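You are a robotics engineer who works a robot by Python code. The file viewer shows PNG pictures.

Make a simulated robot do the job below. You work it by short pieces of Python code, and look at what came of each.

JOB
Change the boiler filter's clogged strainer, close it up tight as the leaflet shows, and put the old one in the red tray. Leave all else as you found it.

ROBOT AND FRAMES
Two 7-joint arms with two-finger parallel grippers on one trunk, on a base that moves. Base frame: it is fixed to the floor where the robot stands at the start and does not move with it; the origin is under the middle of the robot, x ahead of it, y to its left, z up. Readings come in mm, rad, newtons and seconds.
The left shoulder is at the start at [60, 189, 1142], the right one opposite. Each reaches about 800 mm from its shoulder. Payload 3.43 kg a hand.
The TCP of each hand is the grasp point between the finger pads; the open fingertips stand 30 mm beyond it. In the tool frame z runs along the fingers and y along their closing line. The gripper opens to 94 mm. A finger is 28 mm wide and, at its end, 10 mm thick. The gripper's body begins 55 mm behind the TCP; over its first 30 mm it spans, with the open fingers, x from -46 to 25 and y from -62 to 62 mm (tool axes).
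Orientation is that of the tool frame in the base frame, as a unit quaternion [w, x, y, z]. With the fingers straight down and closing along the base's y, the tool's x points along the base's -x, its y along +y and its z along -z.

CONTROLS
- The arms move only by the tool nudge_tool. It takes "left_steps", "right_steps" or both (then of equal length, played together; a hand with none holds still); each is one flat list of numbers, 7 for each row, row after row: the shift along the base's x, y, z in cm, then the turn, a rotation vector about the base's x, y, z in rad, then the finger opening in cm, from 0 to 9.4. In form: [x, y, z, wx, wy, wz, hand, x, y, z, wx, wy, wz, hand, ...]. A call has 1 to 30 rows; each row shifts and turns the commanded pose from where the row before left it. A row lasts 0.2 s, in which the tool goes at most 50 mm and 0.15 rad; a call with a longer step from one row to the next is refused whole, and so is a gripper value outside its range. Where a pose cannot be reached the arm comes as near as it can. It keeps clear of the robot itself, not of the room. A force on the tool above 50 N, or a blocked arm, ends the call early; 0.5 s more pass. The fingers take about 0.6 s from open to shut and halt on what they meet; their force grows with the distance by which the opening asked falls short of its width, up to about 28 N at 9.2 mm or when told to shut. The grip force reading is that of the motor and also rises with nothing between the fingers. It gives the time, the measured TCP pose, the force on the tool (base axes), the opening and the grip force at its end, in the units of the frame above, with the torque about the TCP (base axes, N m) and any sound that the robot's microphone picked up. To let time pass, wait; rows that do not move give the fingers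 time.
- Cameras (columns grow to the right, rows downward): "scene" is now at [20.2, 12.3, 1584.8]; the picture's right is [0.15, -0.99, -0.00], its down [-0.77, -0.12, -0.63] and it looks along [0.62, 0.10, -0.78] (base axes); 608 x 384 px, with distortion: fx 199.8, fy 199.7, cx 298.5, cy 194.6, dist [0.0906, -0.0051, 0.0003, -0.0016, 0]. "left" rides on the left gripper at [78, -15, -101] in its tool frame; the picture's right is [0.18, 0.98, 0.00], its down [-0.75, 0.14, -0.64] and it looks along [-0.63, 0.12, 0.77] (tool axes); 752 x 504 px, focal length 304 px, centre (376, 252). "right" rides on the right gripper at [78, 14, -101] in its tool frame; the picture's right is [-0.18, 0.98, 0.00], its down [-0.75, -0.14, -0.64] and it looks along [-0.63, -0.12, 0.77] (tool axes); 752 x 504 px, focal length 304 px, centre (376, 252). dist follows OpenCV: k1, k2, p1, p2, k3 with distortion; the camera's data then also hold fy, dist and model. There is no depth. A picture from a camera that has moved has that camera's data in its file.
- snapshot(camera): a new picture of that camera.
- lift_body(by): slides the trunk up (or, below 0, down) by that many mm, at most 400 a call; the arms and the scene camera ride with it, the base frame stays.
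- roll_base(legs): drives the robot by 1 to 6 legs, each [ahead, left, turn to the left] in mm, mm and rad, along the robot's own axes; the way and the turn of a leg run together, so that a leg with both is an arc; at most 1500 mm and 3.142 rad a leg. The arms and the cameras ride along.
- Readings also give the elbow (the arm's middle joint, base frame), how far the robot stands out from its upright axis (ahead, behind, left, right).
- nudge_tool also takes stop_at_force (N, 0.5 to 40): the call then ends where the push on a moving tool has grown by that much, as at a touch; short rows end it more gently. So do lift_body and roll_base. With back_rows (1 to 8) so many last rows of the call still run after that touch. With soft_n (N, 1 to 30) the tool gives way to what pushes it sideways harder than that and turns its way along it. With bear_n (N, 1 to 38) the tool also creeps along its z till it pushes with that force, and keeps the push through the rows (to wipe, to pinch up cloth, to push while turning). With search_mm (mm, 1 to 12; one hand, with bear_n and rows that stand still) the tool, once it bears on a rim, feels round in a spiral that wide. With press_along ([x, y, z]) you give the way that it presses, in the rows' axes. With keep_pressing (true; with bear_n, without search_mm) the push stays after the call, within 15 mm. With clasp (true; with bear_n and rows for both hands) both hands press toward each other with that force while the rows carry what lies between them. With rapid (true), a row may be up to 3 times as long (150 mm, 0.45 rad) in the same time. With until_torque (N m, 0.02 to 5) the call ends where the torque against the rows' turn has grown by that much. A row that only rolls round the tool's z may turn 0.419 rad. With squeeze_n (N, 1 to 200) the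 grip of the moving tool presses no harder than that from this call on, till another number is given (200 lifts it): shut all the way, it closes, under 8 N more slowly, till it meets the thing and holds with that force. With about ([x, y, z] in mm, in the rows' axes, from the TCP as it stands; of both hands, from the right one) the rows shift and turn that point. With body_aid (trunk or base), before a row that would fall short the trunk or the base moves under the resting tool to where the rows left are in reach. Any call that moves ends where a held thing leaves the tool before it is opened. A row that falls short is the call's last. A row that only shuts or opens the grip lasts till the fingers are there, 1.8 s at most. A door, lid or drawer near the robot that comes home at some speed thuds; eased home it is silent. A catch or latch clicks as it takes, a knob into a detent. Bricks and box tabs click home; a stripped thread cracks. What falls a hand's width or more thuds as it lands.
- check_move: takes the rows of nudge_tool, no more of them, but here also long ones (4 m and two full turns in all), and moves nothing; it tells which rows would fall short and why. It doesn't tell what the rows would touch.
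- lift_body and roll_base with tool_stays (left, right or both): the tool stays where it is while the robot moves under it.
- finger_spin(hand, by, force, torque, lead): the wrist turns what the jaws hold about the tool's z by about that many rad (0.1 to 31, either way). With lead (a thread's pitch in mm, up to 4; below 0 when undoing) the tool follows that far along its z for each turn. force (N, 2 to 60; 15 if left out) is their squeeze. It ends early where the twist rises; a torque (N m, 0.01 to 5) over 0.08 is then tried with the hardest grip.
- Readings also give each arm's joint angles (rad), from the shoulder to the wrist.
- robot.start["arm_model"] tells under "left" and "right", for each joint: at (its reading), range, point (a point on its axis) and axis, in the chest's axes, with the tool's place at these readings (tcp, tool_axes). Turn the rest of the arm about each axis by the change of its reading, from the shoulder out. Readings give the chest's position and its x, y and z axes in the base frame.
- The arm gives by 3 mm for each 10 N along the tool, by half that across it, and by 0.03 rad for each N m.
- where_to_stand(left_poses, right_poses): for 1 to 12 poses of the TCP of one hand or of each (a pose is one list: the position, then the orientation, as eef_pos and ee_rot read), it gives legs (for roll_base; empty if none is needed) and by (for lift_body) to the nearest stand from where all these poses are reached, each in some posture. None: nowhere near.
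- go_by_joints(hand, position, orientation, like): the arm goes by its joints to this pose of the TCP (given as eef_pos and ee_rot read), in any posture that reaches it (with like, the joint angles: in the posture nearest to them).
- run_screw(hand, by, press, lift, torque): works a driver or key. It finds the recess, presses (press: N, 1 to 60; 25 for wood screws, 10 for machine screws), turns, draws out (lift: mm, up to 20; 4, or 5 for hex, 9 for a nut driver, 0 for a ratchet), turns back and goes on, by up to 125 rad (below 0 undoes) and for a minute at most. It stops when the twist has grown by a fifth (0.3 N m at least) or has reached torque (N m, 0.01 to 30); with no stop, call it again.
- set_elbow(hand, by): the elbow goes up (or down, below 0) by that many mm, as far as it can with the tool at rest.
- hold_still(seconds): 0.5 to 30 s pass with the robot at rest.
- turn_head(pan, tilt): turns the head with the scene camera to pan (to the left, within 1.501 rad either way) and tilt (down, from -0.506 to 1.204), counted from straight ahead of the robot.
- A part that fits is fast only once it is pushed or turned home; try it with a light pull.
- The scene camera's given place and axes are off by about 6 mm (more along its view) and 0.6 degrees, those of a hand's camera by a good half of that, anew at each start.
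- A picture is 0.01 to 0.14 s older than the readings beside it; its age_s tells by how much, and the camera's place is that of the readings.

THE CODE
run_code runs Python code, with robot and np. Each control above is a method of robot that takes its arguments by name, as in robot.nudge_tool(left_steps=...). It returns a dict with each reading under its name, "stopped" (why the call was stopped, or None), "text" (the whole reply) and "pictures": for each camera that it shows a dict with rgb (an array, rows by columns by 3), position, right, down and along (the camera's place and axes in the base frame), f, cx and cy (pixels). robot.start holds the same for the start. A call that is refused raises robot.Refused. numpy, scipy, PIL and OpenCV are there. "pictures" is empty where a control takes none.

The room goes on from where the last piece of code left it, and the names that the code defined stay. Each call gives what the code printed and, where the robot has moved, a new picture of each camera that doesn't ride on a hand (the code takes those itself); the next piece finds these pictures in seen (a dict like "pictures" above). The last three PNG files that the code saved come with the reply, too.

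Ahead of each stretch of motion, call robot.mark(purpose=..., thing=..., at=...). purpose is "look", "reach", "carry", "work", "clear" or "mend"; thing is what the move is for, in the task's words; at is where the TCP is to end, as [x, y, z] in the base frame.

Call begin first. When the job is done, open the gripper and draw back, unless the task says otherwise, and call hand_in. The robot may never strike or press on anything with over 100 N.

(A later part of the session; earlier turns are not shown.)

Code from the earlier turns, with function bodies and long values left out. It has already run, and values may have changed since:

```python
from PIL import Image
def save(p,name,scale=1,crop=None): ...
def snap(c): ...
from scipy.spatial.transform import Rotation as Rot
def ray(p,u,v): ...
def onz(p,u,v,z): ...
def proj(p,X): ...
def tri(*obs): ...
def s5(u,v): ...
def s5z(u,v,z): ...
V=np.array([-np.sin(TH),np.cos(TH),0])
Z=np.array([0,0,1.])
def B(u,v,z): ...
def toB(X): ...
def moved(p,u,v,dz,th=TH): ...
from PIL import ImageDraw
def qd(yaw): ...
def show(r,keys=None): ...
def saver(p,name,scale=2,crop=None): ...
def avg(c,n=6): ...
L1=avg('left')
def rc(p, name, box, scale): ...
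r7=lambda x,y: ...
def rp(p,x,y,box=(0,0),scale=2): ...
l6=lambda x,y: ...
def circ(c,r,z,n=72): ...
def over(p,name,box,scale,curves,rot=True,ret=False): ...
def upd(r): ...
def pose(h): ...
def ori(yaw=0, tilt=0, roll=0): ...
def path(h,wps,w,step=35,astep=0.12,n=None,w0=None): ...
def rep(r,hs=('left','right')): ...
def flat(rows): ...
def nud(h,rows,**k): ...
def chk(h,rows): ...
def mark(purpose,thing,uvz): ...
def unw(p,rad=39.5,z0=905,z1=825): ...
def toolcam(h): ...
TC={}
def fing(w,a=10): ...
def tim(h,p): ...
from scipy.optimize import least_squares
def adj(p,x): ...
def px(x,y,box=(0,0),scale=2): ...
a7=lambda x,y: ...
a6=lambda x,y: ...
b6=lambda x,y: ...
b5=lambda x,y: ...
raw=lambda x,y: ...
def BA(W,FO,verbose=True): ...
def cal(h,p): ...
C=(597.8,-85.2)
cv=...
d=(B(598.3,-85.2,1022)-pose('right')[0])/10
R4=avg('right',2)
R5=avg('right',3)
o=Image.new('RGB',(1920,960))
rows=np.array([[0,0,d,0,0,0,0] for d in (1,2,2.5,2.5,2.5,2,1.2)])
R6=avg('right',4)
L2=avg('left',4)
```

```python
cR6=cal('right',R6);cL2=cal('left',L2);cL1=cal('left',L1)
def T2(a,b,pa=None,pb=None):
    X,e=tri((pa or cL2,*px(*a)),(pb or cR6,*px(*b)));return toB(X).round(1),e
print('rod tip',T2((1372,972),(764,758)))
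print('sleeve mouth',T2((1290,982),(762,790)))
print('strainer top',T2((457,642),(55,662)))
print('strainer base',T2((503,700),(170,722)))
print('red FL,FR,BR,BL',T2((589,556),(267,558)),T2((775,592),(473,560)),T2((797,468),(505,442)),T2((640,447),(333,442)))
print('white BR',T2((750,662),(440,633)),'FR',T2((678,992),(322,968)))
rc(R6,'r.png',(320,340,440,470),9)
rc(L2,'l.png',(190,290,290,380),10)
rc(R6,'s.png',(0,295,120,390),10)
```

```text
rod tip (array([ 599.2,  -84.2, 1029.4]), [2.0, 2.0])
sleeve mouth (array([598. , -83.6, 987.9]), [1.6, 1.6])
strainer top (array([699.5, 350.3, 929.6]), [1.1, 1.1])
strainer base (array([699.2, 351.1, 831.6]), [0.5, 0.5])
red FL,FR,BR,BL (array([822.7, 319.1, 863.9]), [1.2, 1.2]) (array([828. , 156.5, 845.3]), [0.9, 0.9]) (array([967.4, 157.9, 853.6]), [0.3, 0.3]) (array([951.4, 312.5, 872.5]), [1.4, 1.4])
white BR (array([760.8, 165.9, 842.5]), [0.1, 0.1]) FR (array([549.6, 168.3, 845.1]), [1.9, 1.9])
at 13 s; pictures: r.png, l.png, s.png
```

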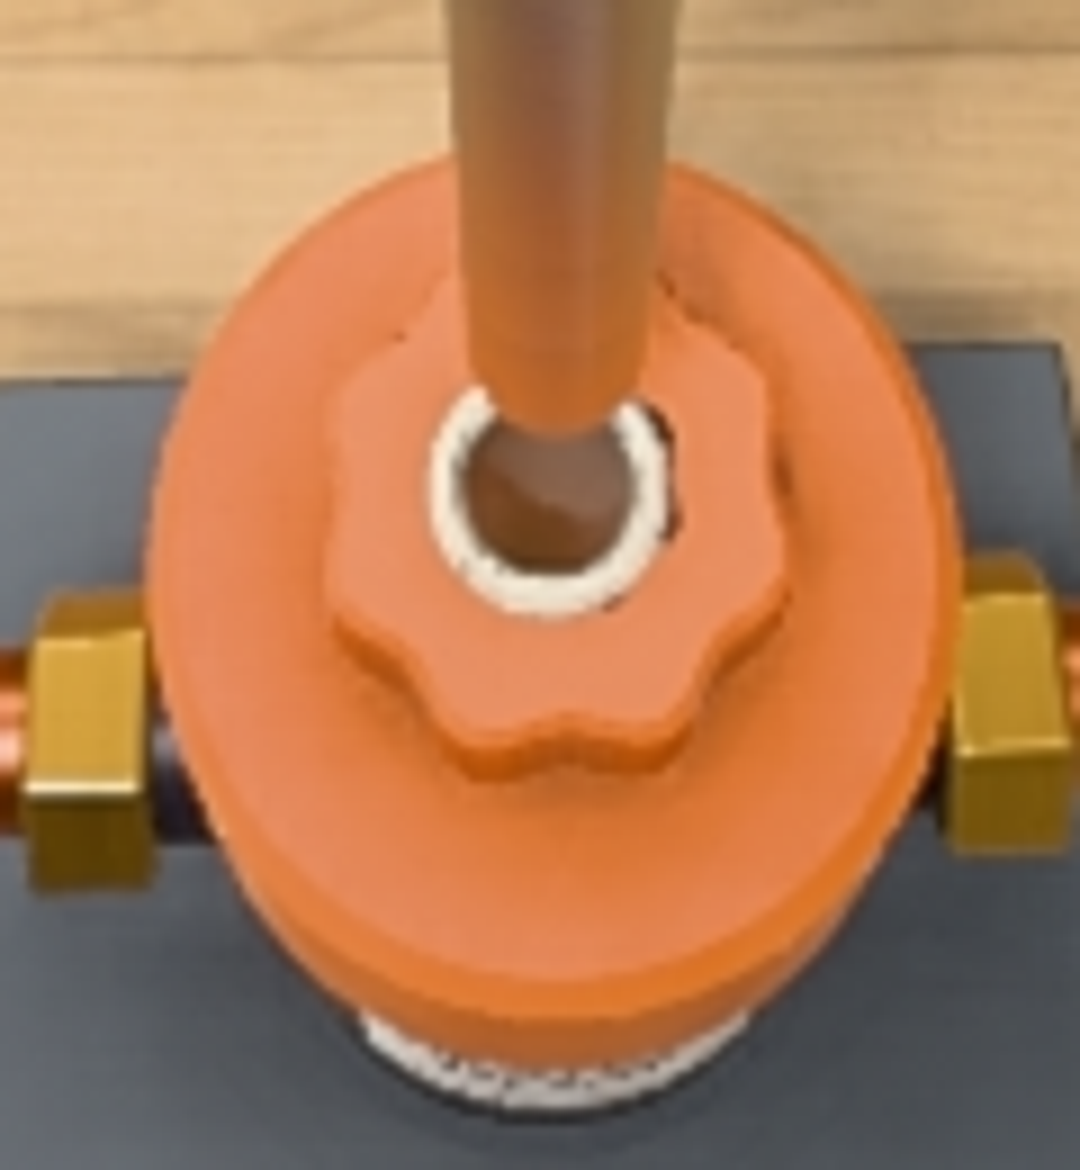

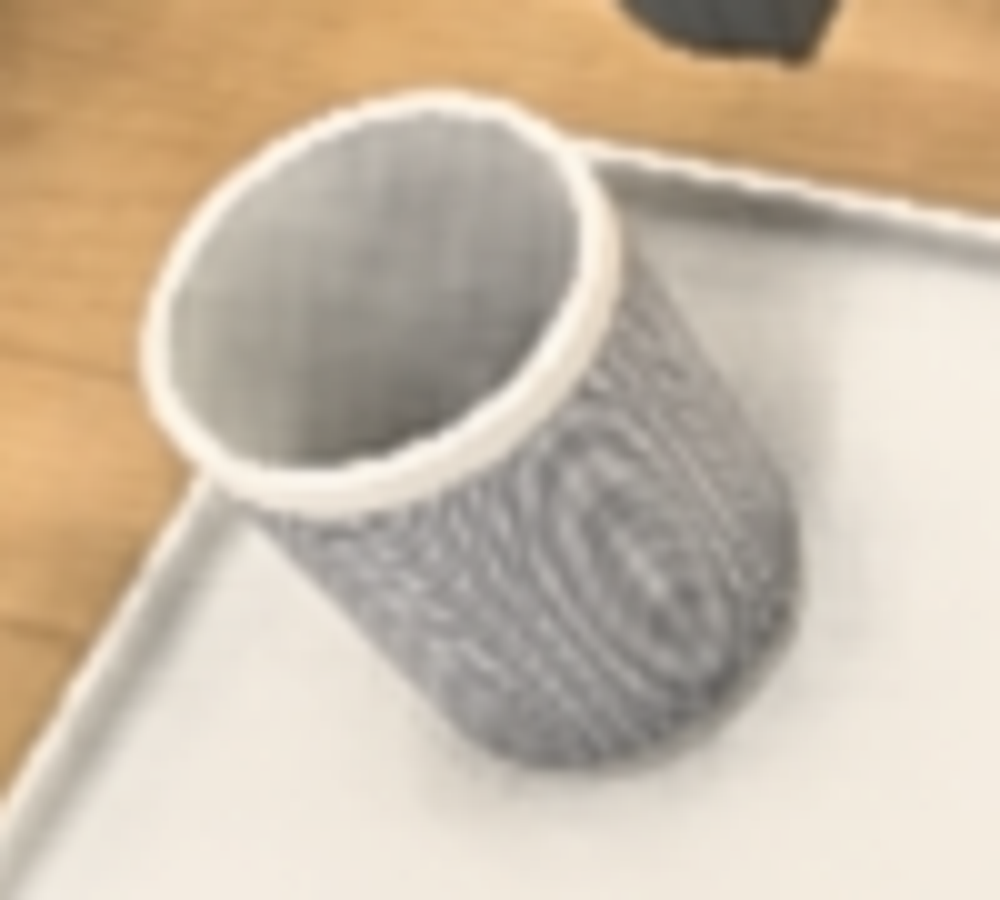

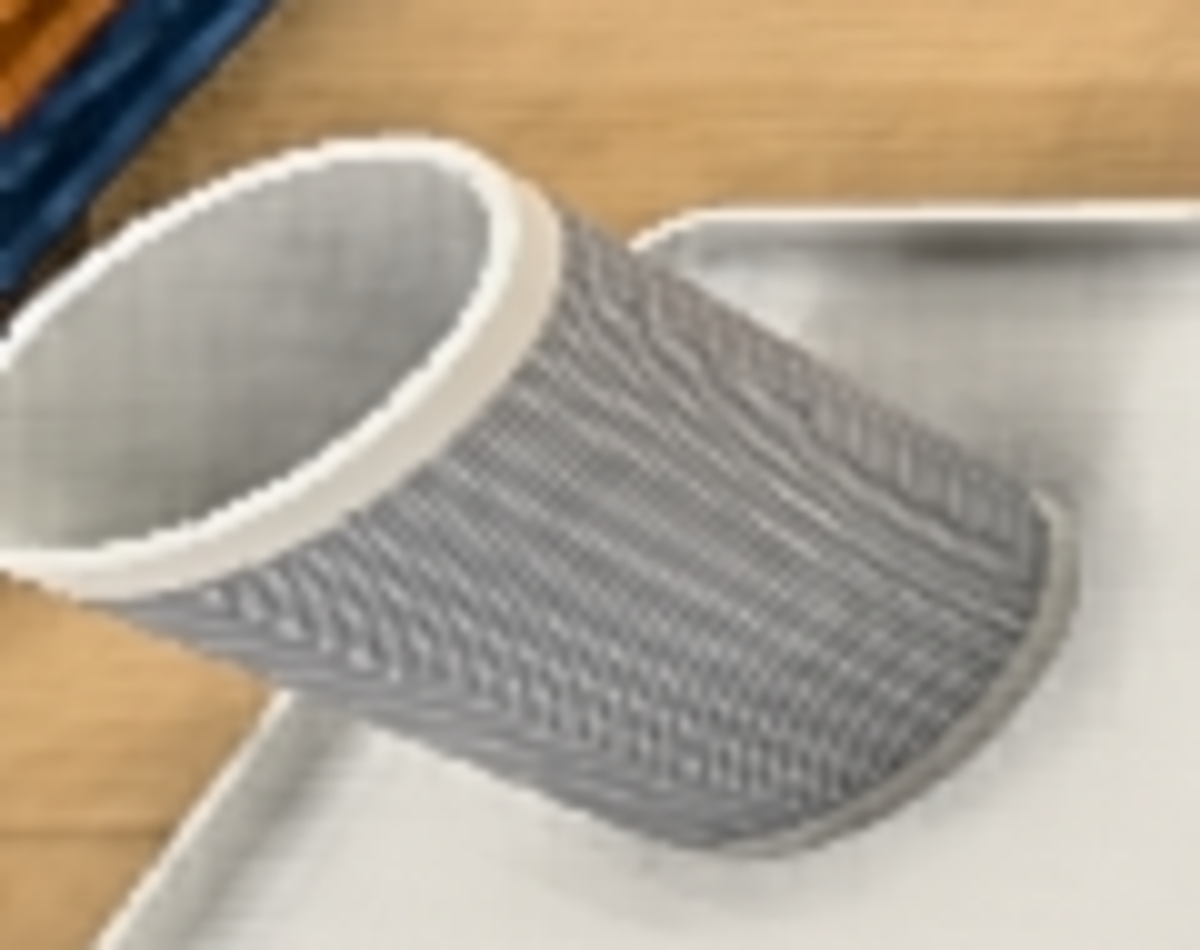

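```python
lob=[(470,745),(668,738),(782,585),(765,375),(332,600),(332,400)]
P=np.array([toB(onz(cR6,*px(x,y,(320,340),9),988))[:2] for x,y in lob])
def fitc(P):
    s=least_squares(lambda x:np.linalg.norm(P-x[:2],axis=1)-x[2],[*P.mean(0),25]);return s.x
c=fitc(P);print(c);ang=np.arctan2(*(P-c[:2]).T[::-1]);print(ang.round(3),(ang%(np.pi/4)).round(3))
def fakecam(h,uvz,Rr):
    t=TC[h];q=dict(t);q['position']=B(*uvz)+Rr.apply(t['position'])
    for k in('right','down','along'):q[k]=Rr.apply(t[k])
    return cal(h,q)
im=Image.fromarray(R6['rgb']).rotate(180);d=ImageDraw.Draw(im)
for uvz,yw,col in(((560,-310,1130),0.15,'red'),((570,-300,1130),0.4,'lime'),((580,-300,1100),0.55,'cyan')):
    q=fakecam('right',uvz,ori(yw))
    for z in(900,950,1000,1050):
        d.line([tuple(np.array([752,504])-proj(q,X)) for X in circ(C,30,z)],fill=col)
im.save('r.png')
```

```text
[596.87255214 -83.93119617  24.07758275]
[ 2.759 -2.731 -1.981 -1.135  1.971  1.176] [0.403 0.41  0.375 0.435 0.4   0.391]
at 13 s; pictures: r.png
```

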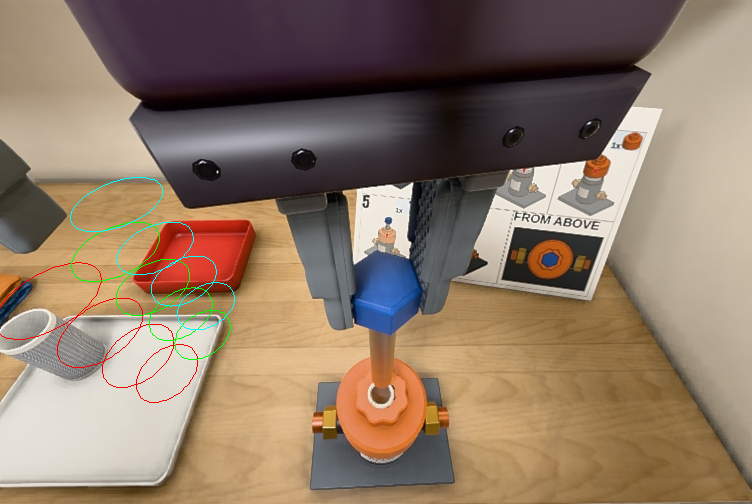

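```python
C=(597.8,-84.8)
n=10
rr=path('right',[((590,-200,1172),ori(0.25)),((575,-320,1120),ori(0.35))],0,n=n)
rl=path('left',[((615,40,1130),ori()),((600,-70,1060),ori()),((*C,1030),ori())],66,n=n,w0=94)
print(len(rr),len(rl))
print(robot.check_move(left_steps=flat(rl),right_steps=flat(rr))['text'])
print(np.cumsum(rl[:,:3],0)@V*10+143, np.cumsum(rr[:,:3],0)@V*10-85)
```

```text
10 10
every row is in reach
[128.3749084  101.76966554  75.16209344  48.57095807  20.9901085   -8.60291726 -37.06622424 -61.07626459 -77.84466574 -83.42330574] [-100.56904087 -128.50825833 -155.93298952 -182.79678693 -209.06707017 -234.87876252 -260.24953933 -285.14337115 -309.52422853 -320.31865684]
at 13 s; pictures: scene
```

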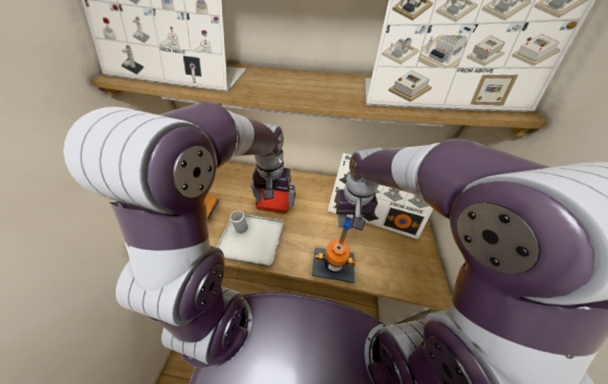

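```python
mark('reach','orange cap knob',(*C,1030))
r=rep(robot.nudge_tool(left_steps=flat(rl),right_steps=flat(rr)))
L3=avg('left',4);R7=avg('right',4)
cv=[circ(C,24.5,988),circ(C,24.5,969),circ(C,42.5,965),circ(C,42.5,922),circ(C,9,988)]
over(cal('left',L3),'l.png',(250,200,500,450),5,cv)
over(cal('right',R7),'r.png',(0,130,376,504),3,cv)
```

```text
t 15.7 stopped: None
  left uvz [ 595.9  -83.5 1031.8] yaw 0.001 z [-0.001  0.008 -1.   ] F [ 1.1 -0.9  0.3] M [-0.01  0.02 -0.05] w 66.0 g 0.0 q [-0.754, 0.585, 0.218, 1.778, -0.007, 0.564, 0.763]
  right uvz [ 574.5 -319.9 1120.7] yaw 0.353 z [ 0.004  0.004 -1.   ] F [ 1.6 -0.6 -1.4] M [-0.01  0.   -0.02] w 30.5 g 27.6 q [0.456, 0.047, 0.377, 2.058, 0.009, 0.656, -0.815]
  > left joints allow a turn about the tool's z of: [3.665, -2.269]
  > right joints allow a turn about the tool's z of: [3.665, -2.094]
at 16 s; pictures: scene, l.png, r.png
```

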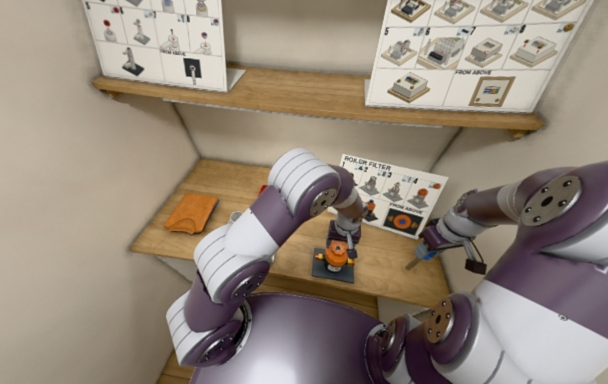

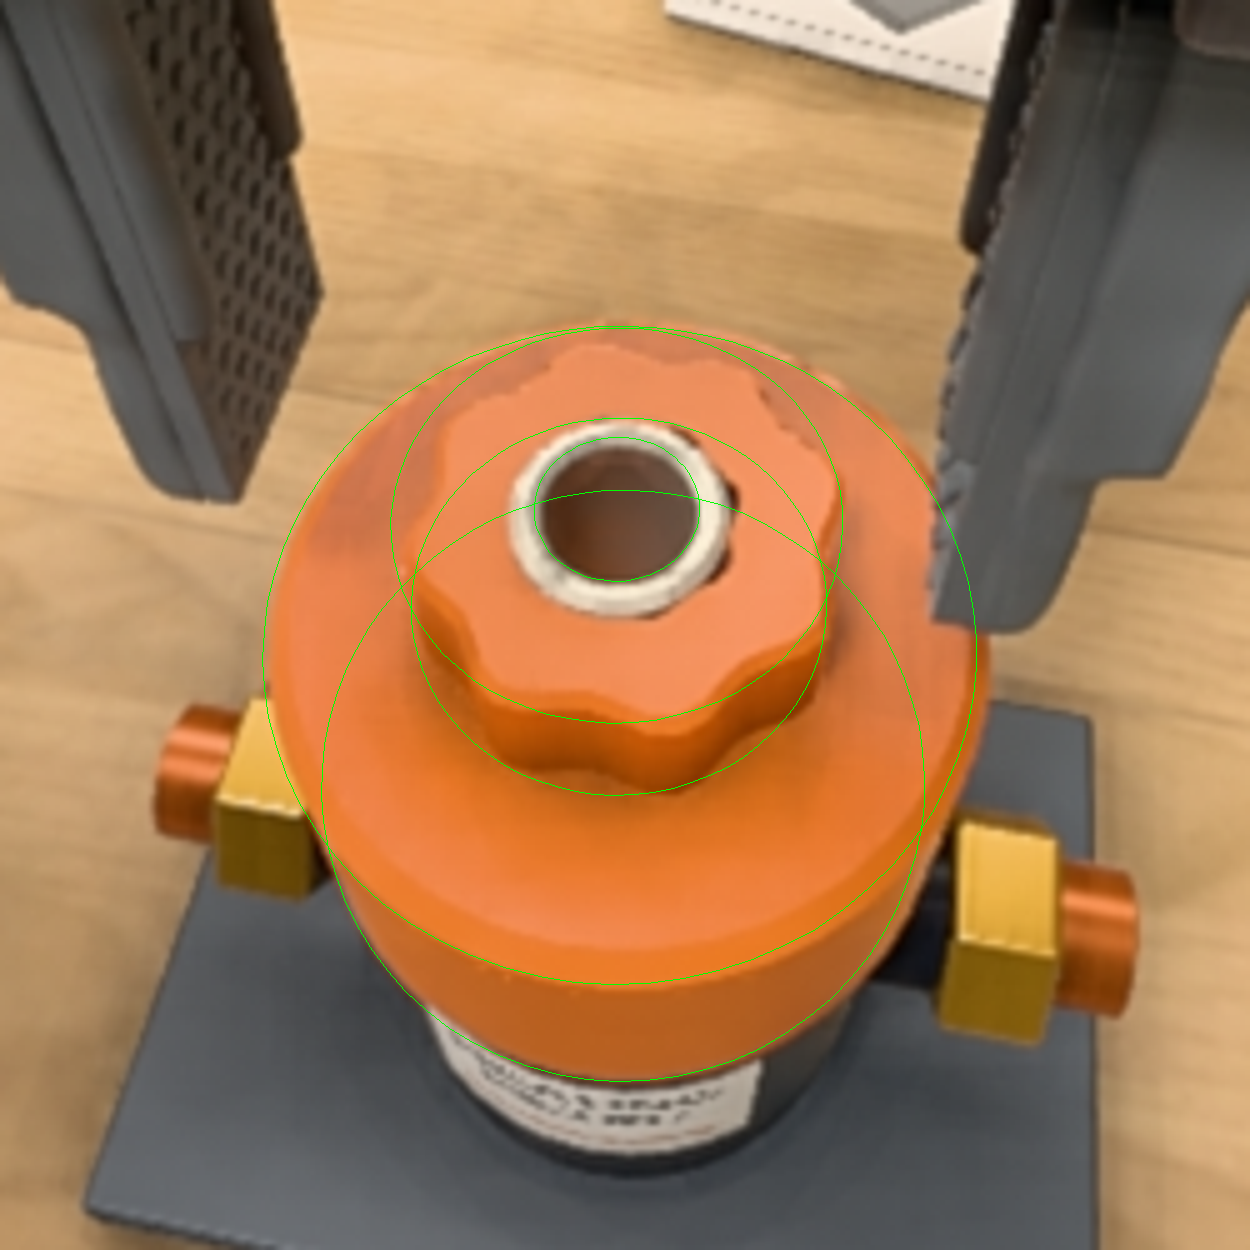

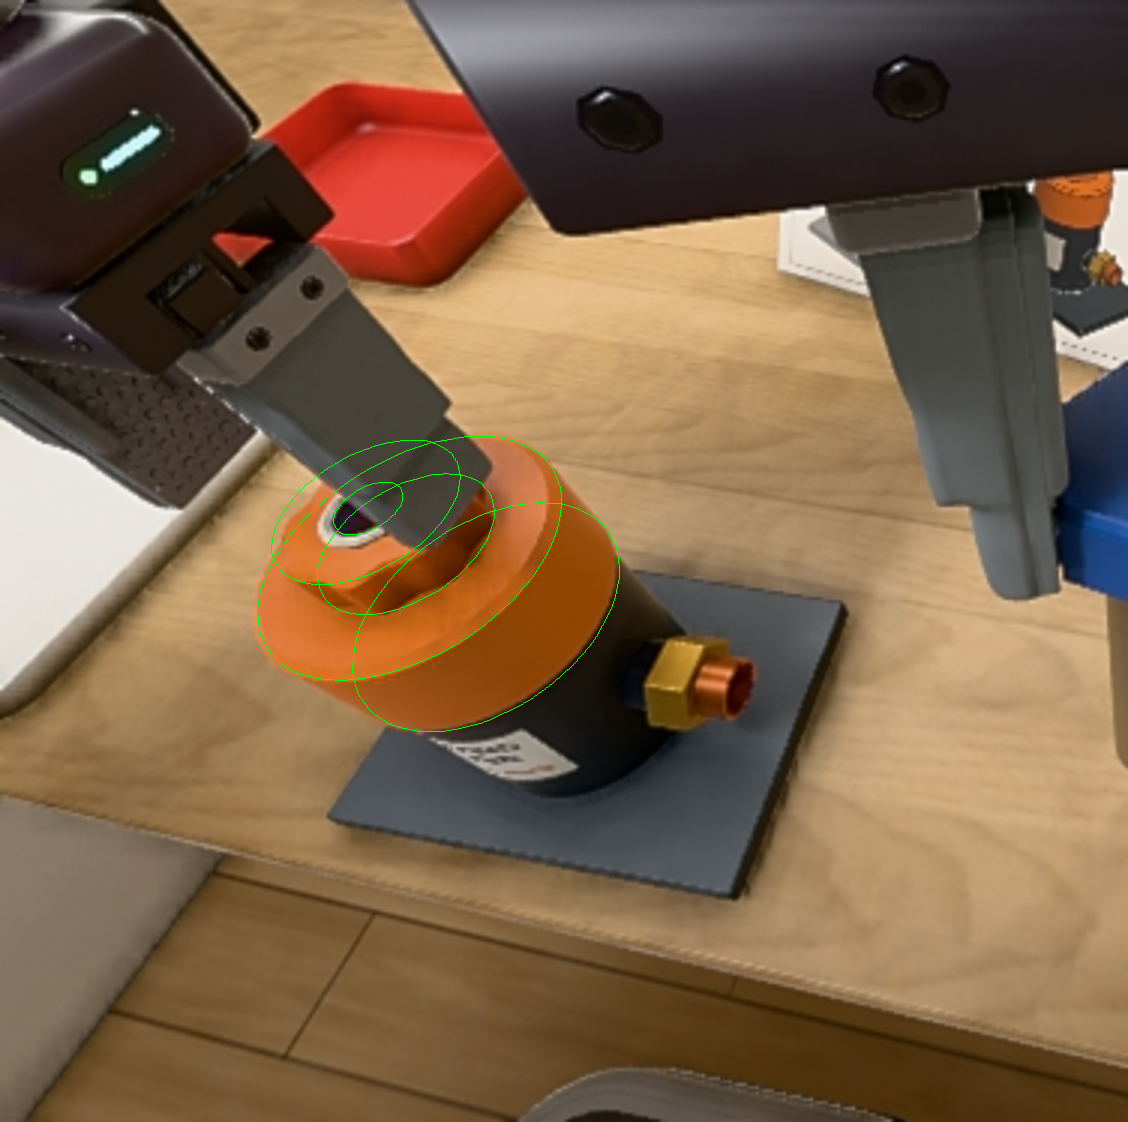

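```python
def camtcp(h,p=None):
    p=p or snap(h);t=TC[h]
    Rc=np.array([p['right'],p['down'],p['along']]).T;Rt=np.array([t['right'],t['down'],t['along']]).T
    Rr=Rot.from_matrix(Rc@Rt.T);return p['position']-Rr.apply(t['position']),Rr
def ct(h,p=None):
    P,Rr=camtcp(h,p);print('   cam-tcp',toB(P).round(1),'z',toB(Rr.apply([0,0,1])).round(4),'diff',toB(P-pose(h)[0]).round(1));return P
ct('left',L3);ct('right',R7)
C=(597.6,-85.4)
mark('reach','orange cap knob',(*C,1002))
rows=path('left',[((*C,1002.5),ori())],58,step=14,w0=66)
r=nud('left',np.vstack([rows,[0,0,0,0,0,0,0]]));ct('left')
```

```text
cam-tcp [ 596.6  -83.8 1031.6] z [ 0.0005  0.0065 -1.    ] diff [ 0.7 -0.3 -0.2]
   cam-tcp [ 574.6 -319.7 1119.8] z [ 0.0057  0.0053 -1.    ] diff [ 0.1  0.2 -0.9]
t 17.6 stopped: None
  left uvz [ 600.6  -86.2 1002.1] yaw -0.001 z [ 0.005 -0.006 -1.   ] F [0.3 1.1 0.2] M [-0.06 -0.01 -0.01] w 49.3 g 28.2 q [-0.75, 0.627, 0.248, 1.756, 0.002, 0.504, 0.75]
  > left joints allow a turn about the tool's z of: [3.665, -2.269]
   cam-tcp [ 598.9  -86.1 1001.1] z [ 0.0068 -0.0058 -1.    ] diff [-1.7  0.1 -1. ]
at 18 s; pictures: scene
```

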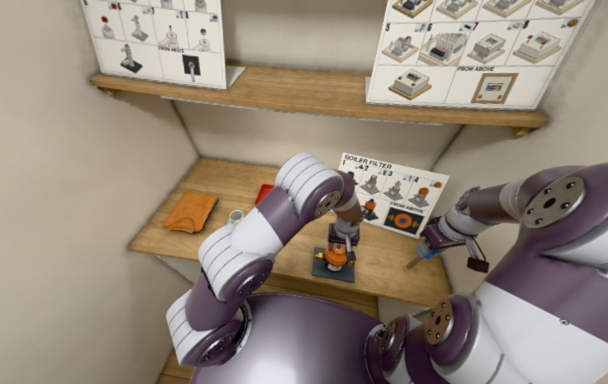

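```python
L4=avg('left',3)
mark('work','unscrew the orange cap',(*C,1002))
r=nud('left',[[-0.04,0.01,0,0,0,0.04,0]]*2,until_torque=2.5);ct('left')
L5=avg('left',3);R8=avg('right',3)
o=Image.new('RGB',(2000,1000))
o.paste(over(cal('left',L4),'',(250,200,500,450),4,cv,ret=True),(0,0))
o.paste(over(cal('left',L5),'',(250,200,500,450),4,cv,ret=True),(1000,0));o.save('l.png')
over(cal('right',R8),'r.png',(0,130,376,504),3,cv)
```

```text
t 18.4 stopped: None
  left uvz [ 600.5  -86.1 1002.1] yaw 0.070 z [ 0.006 -0.004 -1.   ] F [4.1 0.6 0.4] M [ 0.01 -0.04 -0.39] w 49.3 g 27.9 q [-0.752, 0.621, 0.25, 1.759, -0.002, 0.501, 0.824]
  > left joints allow a turn about the tool's z of: [3.84, -2.094]
   cam-tcp [ 599.3  -85.6 1001.2] z [ 0.0058 -0.0064 -1.    ] diff [-1.2  0.5 -0.9]
at 18 s; pictures: scene, l.png, r.png
```

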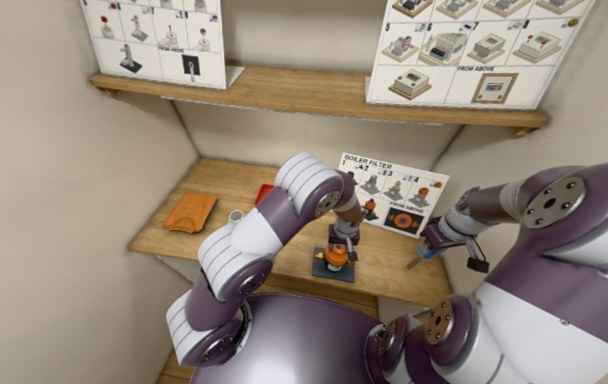

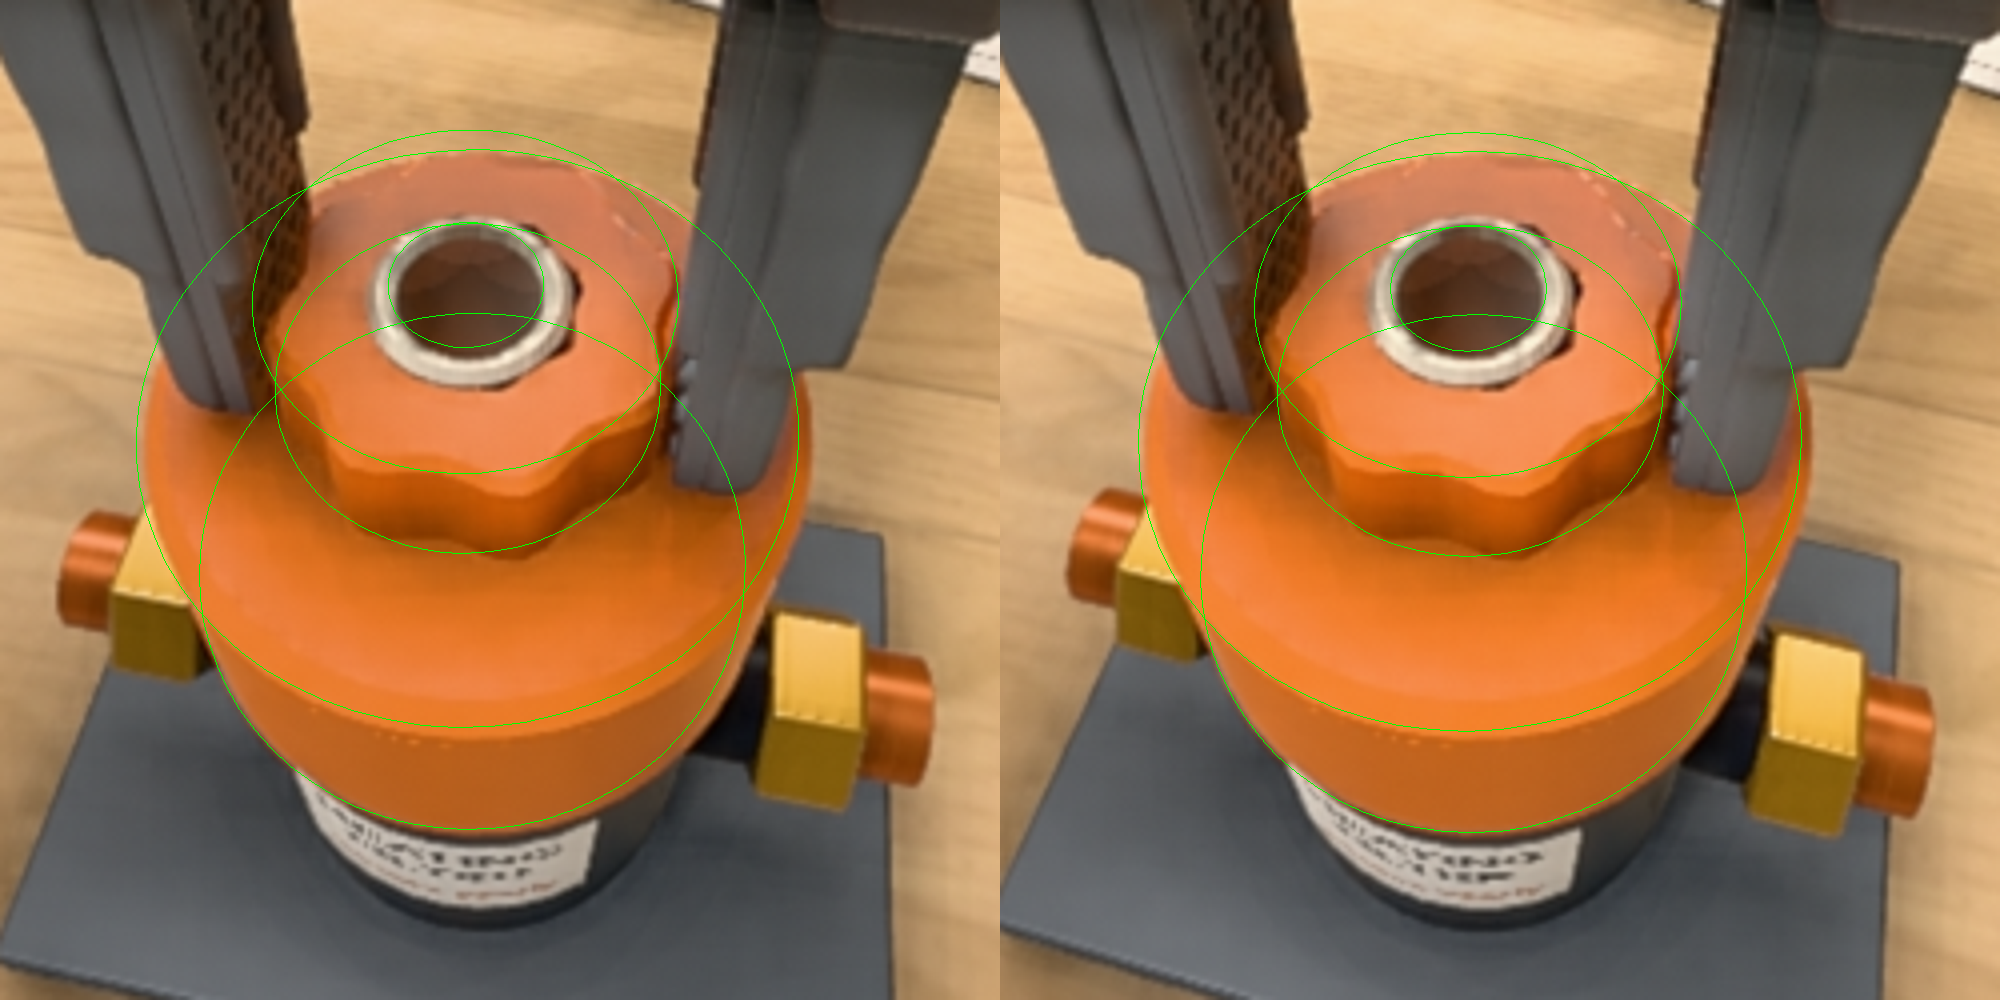

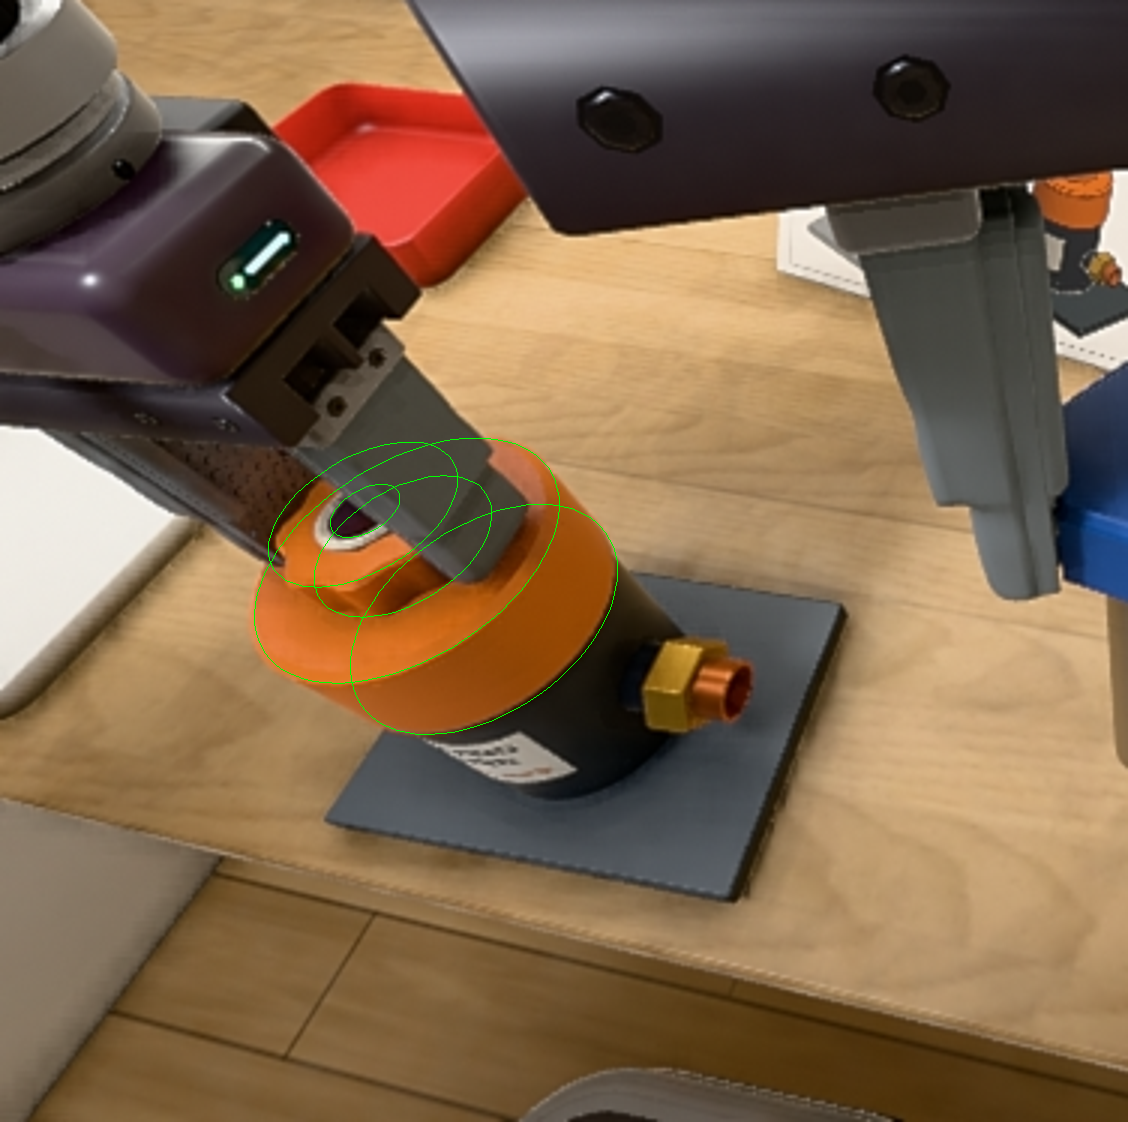

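```python
off=B(-1.5,0,0)
def turn(h,ang,n,lead=0,off=None,w=0,extra=(0,0,0),**k):
    # ang>0: anticlockwise seen from above; off: axis minus TCP (base mm)
    rows=[];o=np.zeros(3) if off is None else np.array(off,float)
    for i in range(n):
        o2=Rot.from_rotvec([0,0,ang/n]).apply(o)
        d=o-o2+Z*lead*ang/n/(2*np.pi)+np.array(extra)/n;o=o2
        rows.append([*(d/10),0,0,ang/n,w/10])
    r=nud(h,rows,**k);ct(h);return o
off=turn('left',0.25,2,3,off,extra=B(0.7,0,0),until_torque=2)
off=turn('left',0.55,4,3,off,until_torque=2)
```

```text
t 19.2 stopped: None
  left uvz [ 600.4  -85.7 1002.2] yaw 0.322 z [ 0.008 -0.003 -1.   ] F [1.3 0.2 0.3] M [-0.07 -0.06 -0.15] w 49.3 g 28.8 q [-0.752, 0.621, 0.253, 1.754, -0.009, 0.503, 1.082]
  > left joints allow a turn about the tool's z of: [4.014, -1.92]
   cam-tcp [ 598.6  -84.3 1002.4] z [ 0.0072 -0.0024 -1.    ] diff [-1.8  1.4  0.2]
t 20.3 stopped: None
  left uvz [ 599.3  -85.1 1002.8] yaw 0.874 z [ 0.009  0.003 -1.   ] F [3.8 2.5 0. ] M [ 0.02 -0.   -0.05] w 49.3 g 28.4 q [-0.756, 0.616, 0.262, 1.752, -0.016, 0.506, 1.646]
  > left joints allow a turn about the tool's z of: [4.538, -1.396]
   cam-tcp [ 598.5  -84.1 1001.2] z [ 0.0089  0.0036 -1.    ] diff [-0.8  1.1 -1.6]
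at 20 s; pictures: scene
```

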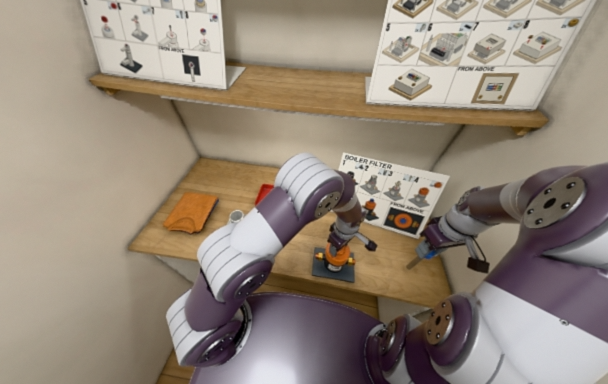

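```python
off=turn('left',1.22,4,3,off*0.5,extra=B(0.5,0.3,0))
TOT=2.095
```

```text
t 21.5 stopped: None
  left uvz [ 597.3  -83.8 1002. ] yaw 2.099 z [ 0.001  0.012 -1.   ] F [-3.2 -0.9 -0.6] M [ 0.03  0.01 -0.01] w 49.3 g 27.9 q [-0.754, 0.611, 0.279, 1.731, -0.012, 0.527, 2.866]
  > left joints allow a turn about the tool's z of: [5.76, -0.175]
   cam-tcp [ 596.7  -83.2 1003.6] z [-0.0012  0.0118 -0.9999] diff [-0.6  0.6  1.6]
at 21 s; pictures: scene
```

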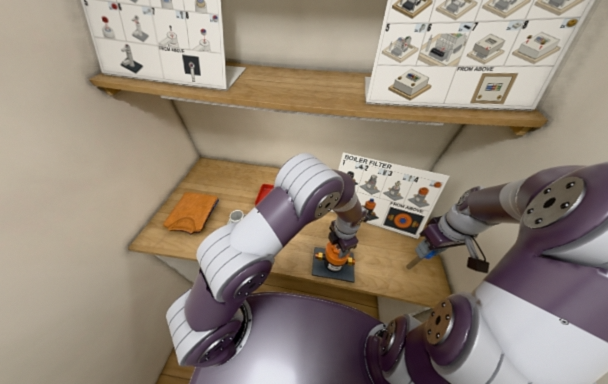

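```python
def mpose(h):
    P,Rr=camtcp(h);p,R0=pose(h)
    return (P+p)/2,Rot.concatenate([Rr,R0]).mean()
def upright(Rr): return np.cross(Rr.apply([0,0,1]),[0,0,-1.])
def swing(h,ang,target,wopen=62,g=0.8):
    p,Rr=mpose(h);d=(B(*target)-p)/10;t=upright(Rr)*g
    s=np.sign(ang);rest=ang-s*0.2;n=int(np.ceil(abs(rest)/0.41))
    rows=[[0,0,0,0,0,0,wopen/10],[*d,t[0],t[1],s*0.1,wopen/10]]+[[0,0,0,0,0,rest/n,wopen/10]]*n+[[0,0,0,0,0,s*0.1,wopen/10]]
    return np.array(rows)
rows=swing('left',-7*np.pi/4,(597.8,-85.1,1002.8))
chk('left',rows)
r=nud('left',rows);ct('left')
L6=avg('left',3);over(cal('left',L6),'l.png',(250,200,500,450),4,[circ(C,24.5,989),circ(C,42.5,966),circ(C,9,988)])
```

```text
every row is in reach
t 25.4 stopped: None
  left uvz [ 597.3  -86.1 1002. ] yaw 2.881 z [ 0.003  0.005 -1.   ] F [ 0.1 -0.2 -0.1] M [-0.   -0.02  0.03] w 62.4 g 0.0 q [-0.756, 0.578, 0.34, 1.691, -0.012, 0.532, -2.634]
  > left joints allow a turn about the tool's z of: [0.349, -5.585]
   cam-tcp [ 598.   -85.7 1002.3] z [ 0.0001  0.0056 -1.    ] diff [0.7 0.4 0.3]
at 25 s; pictures: scene, l.png
```

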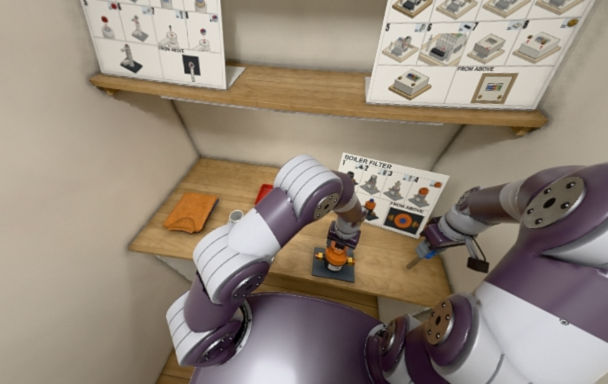

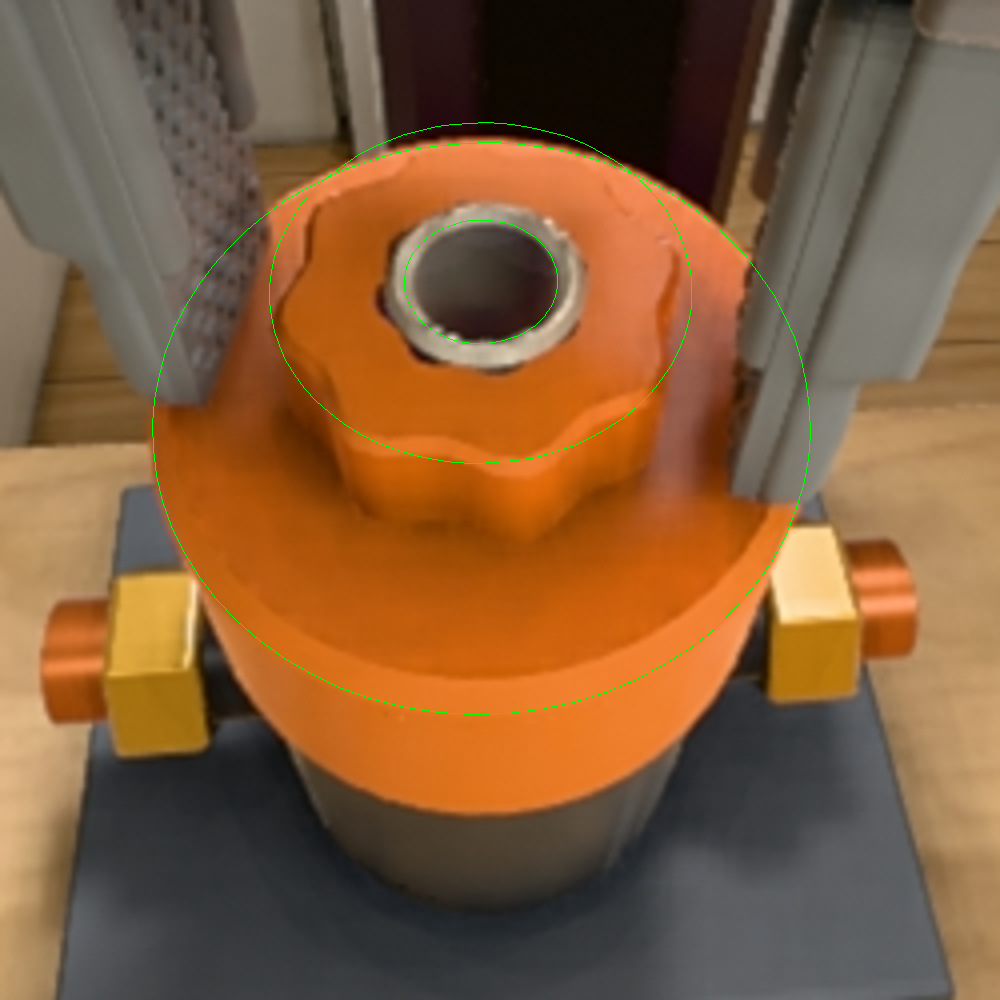

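```python
def stroke(h,ang,lead,close=True,extra=(0,0,0),**k):
    s=np.sign(ang);rest=ang-s*0.3;n=int(np.ceil(abs(rest)/0.36))
    A=[s*0.15]+[rest/n]*n+[s*0.15]
    rows=([[0,0,0,0,0,0,0]] if close else [])+[[*(np.array(extra)*a/ang/10+Z*lead*a/(2*np.pi)/10),0,0,a,0] for a in A]
    return np.array(rows)
r=nud('left',stroke('left',5.498,3.5),until_torque=1.0);ct('left')
TOT+=5.498
L7=avg('left',3);R9=avg('right',3)
over(cal('left',L7),'l.png',(250,200,500,450),4,[circ(C,24.5,992),circ(C,42.5,969),circ(C,9,988)])
over(cal('right',R9),'r.png',(40,230,300,440),4,[circ(C,42.5,922)])
```

```text
t 29.6 stopped: None
  left uvz [ 597.8  -85.6 1005.3] yaw 2.099 z [ 0.003 -0.002 -1.   ] F [-2.8 -2.3 -0.6] M [-0.03 -0.06 -0.05] w 48.3 g 27.6 q [-0.75, 0.567, 0.349, 1.693, 0.005, 0.527, 2.847]
  > left joints allow a turn about the tool's z of: [5.76, -0.175]
   cam-tcp [ 596.5  -85.4 1005.7] z [ 0.0013 -0.0026 -1.    ] diff [-1.3  0.2  0.4]
at 30 s; pictures: scene, l.png, r.png
```

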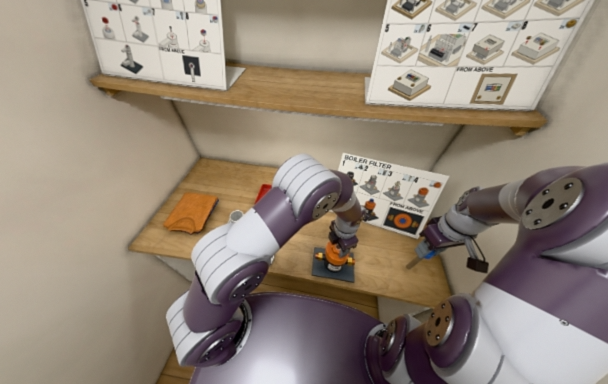

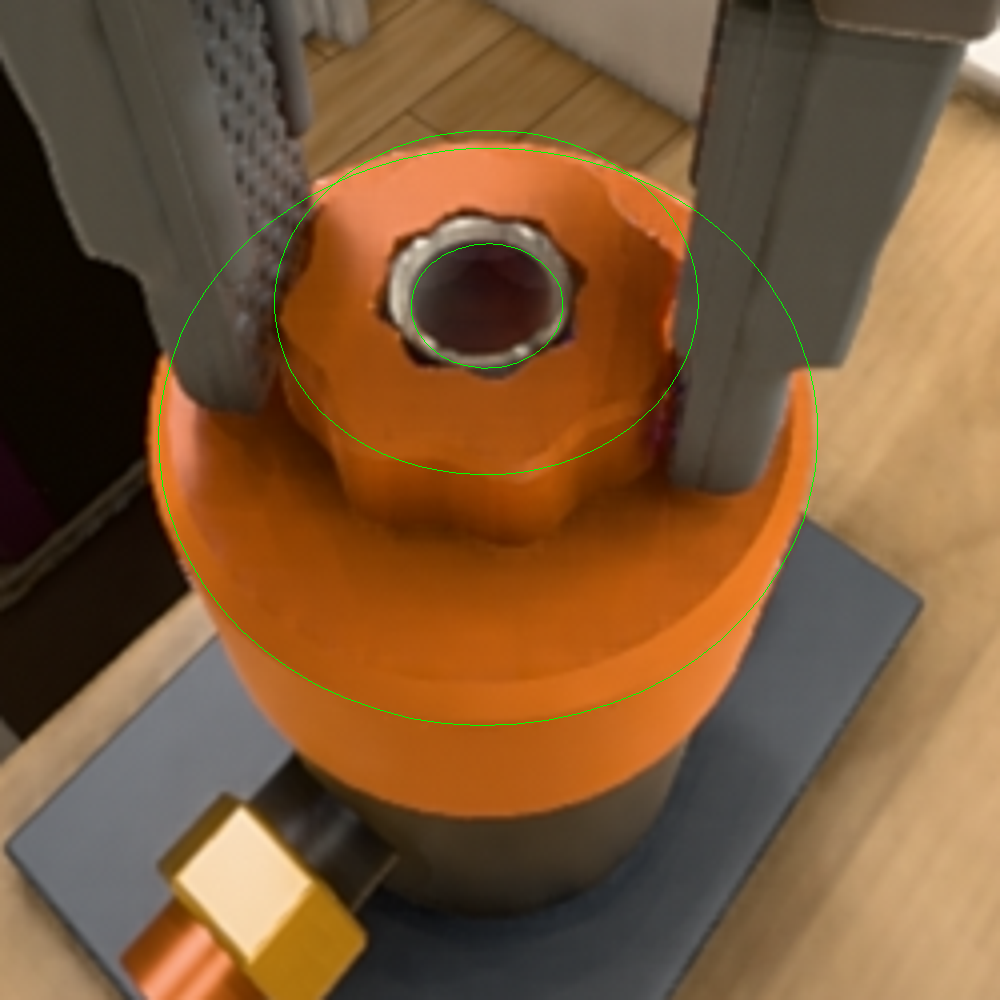

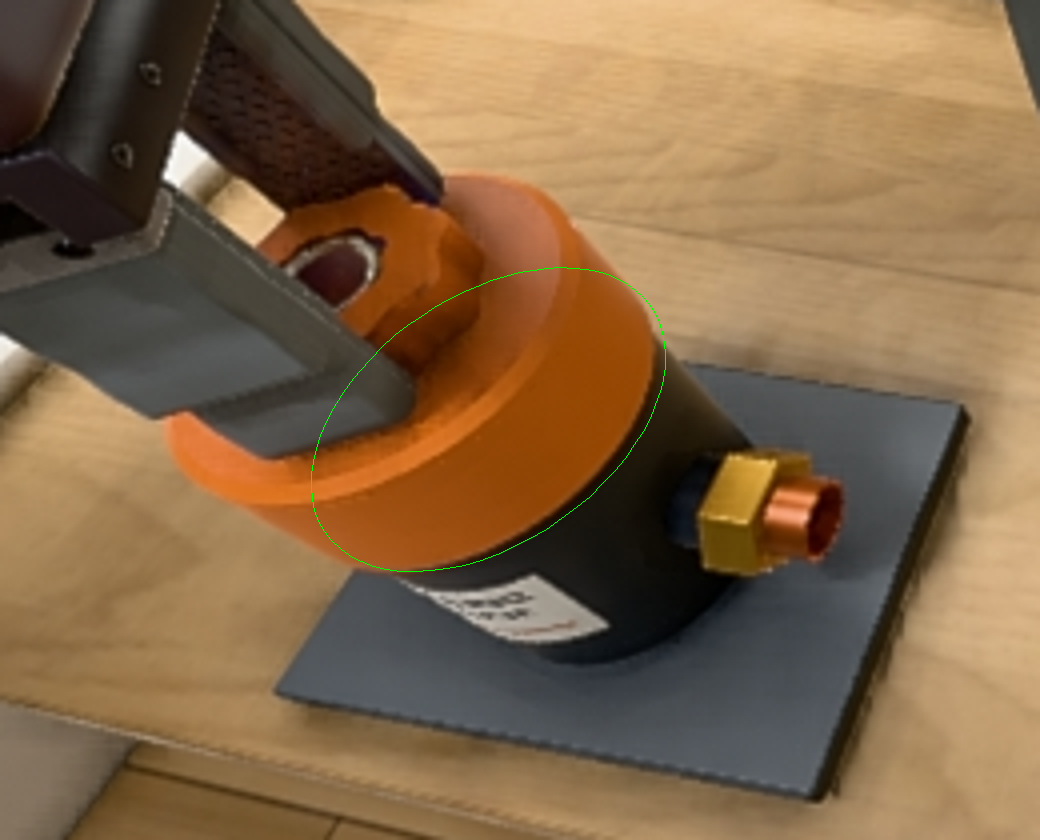

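```python
r=nud('left',[[0,0,0.1,0,0,0,0]]*4,stop_at_force=5);ct('left')
```

```text
t 30.6 stopped: stopped in row 3 (left hand): the force on the tool changed by as much as was asked; the commanded pose now lies on the row's line, as far along as the tool got
  left uvz [ 597.8  -85.7 1005.3] yaw 2.101 z [ 0.002 -0.001 -1.   ] F [ 0.3  1.4 -0.3] M [ 0.02 -0.02  0.04] w 48.3 g 27.4 q [-0.752, 0.567, 0.349, 1.691, 0.002, 0.529, 2.855]
  > left joints allow a turn about the tool's z of: [5.76, -0.175]
  > stopped in row 3 (left hand): the force on the tool changed by as much as was asked; the commanded pose now lies on the row's line, as far along as the tool got
   cam-tcp [ 596.5  -85.5 1005.6] z [ 0.0014 -0.002  -1.    ] diff [-1.3  0.2  0.3]
at 31 s; pictures: scene
```

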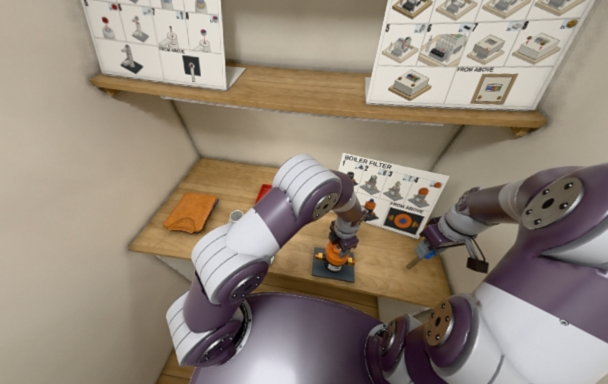

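```python
rows=swing('left',-7*np.pi/4,(597.4,-85.4,1005.4),g=0.5)
r=nud('left',rows);ct('left')
r=nud('left',stroke('left',5.498,3.5,extra=(0,0,1.5)),until_torque=1.0);ct('left')
TOT+=5.498
L7=avg('left',3);R9=avg('right',3)
over(cal('left',L7),'l.png',(250,200,500,450),4,[circ(C,9,988)])
over(cal('right',R9),'r.png',(40,230,300,440),4,[circ(C,42.5,922)])
```

```text
t 34.4 stopped: None
  left uvz [ 599.7  -87.  1005.9] yaw 2.877 z [ 0.  0. -1.] F [-0.5 -0.5 -0.5] M [ 0.01 -0.05 -0.02] w 62.4 g 0.1 q [-0.752, 0.546, 0.394, 1.656, -0.003, 0.541, -2.651]
  > left joints allow a turn about the tool's z of: [0.349, -5.585]
   cam-tcp [ 598.8  -86.8 1004.7] z [ 0.0015  0.0008 -1.    ] diff [-0.9  0.2 -1.2]
t 38.6 stopped: None
  left uvz [ 598.3  -87.9 1009.5] yaw 2.098 z [ 0.    -0.003 -1.   ] F [-4.7 -3.  -6.2] M [-0.05 -0.07 -0.02] w 46.9 g 28.2 q [-0.75, 0.522, 0.428, 1.637, 0.002, 0.552, 2.848]
  > left joints allow a turn about the tool's z of: [5.76, -0.175]
   cam-tcp [ 598.3  -86.2 1008.6] z [ 0.0008 -0.0006 -1.    ] diff [-0.   1.7 -0.9]
at 39 s; pictures: scene, l.png, r.png
```

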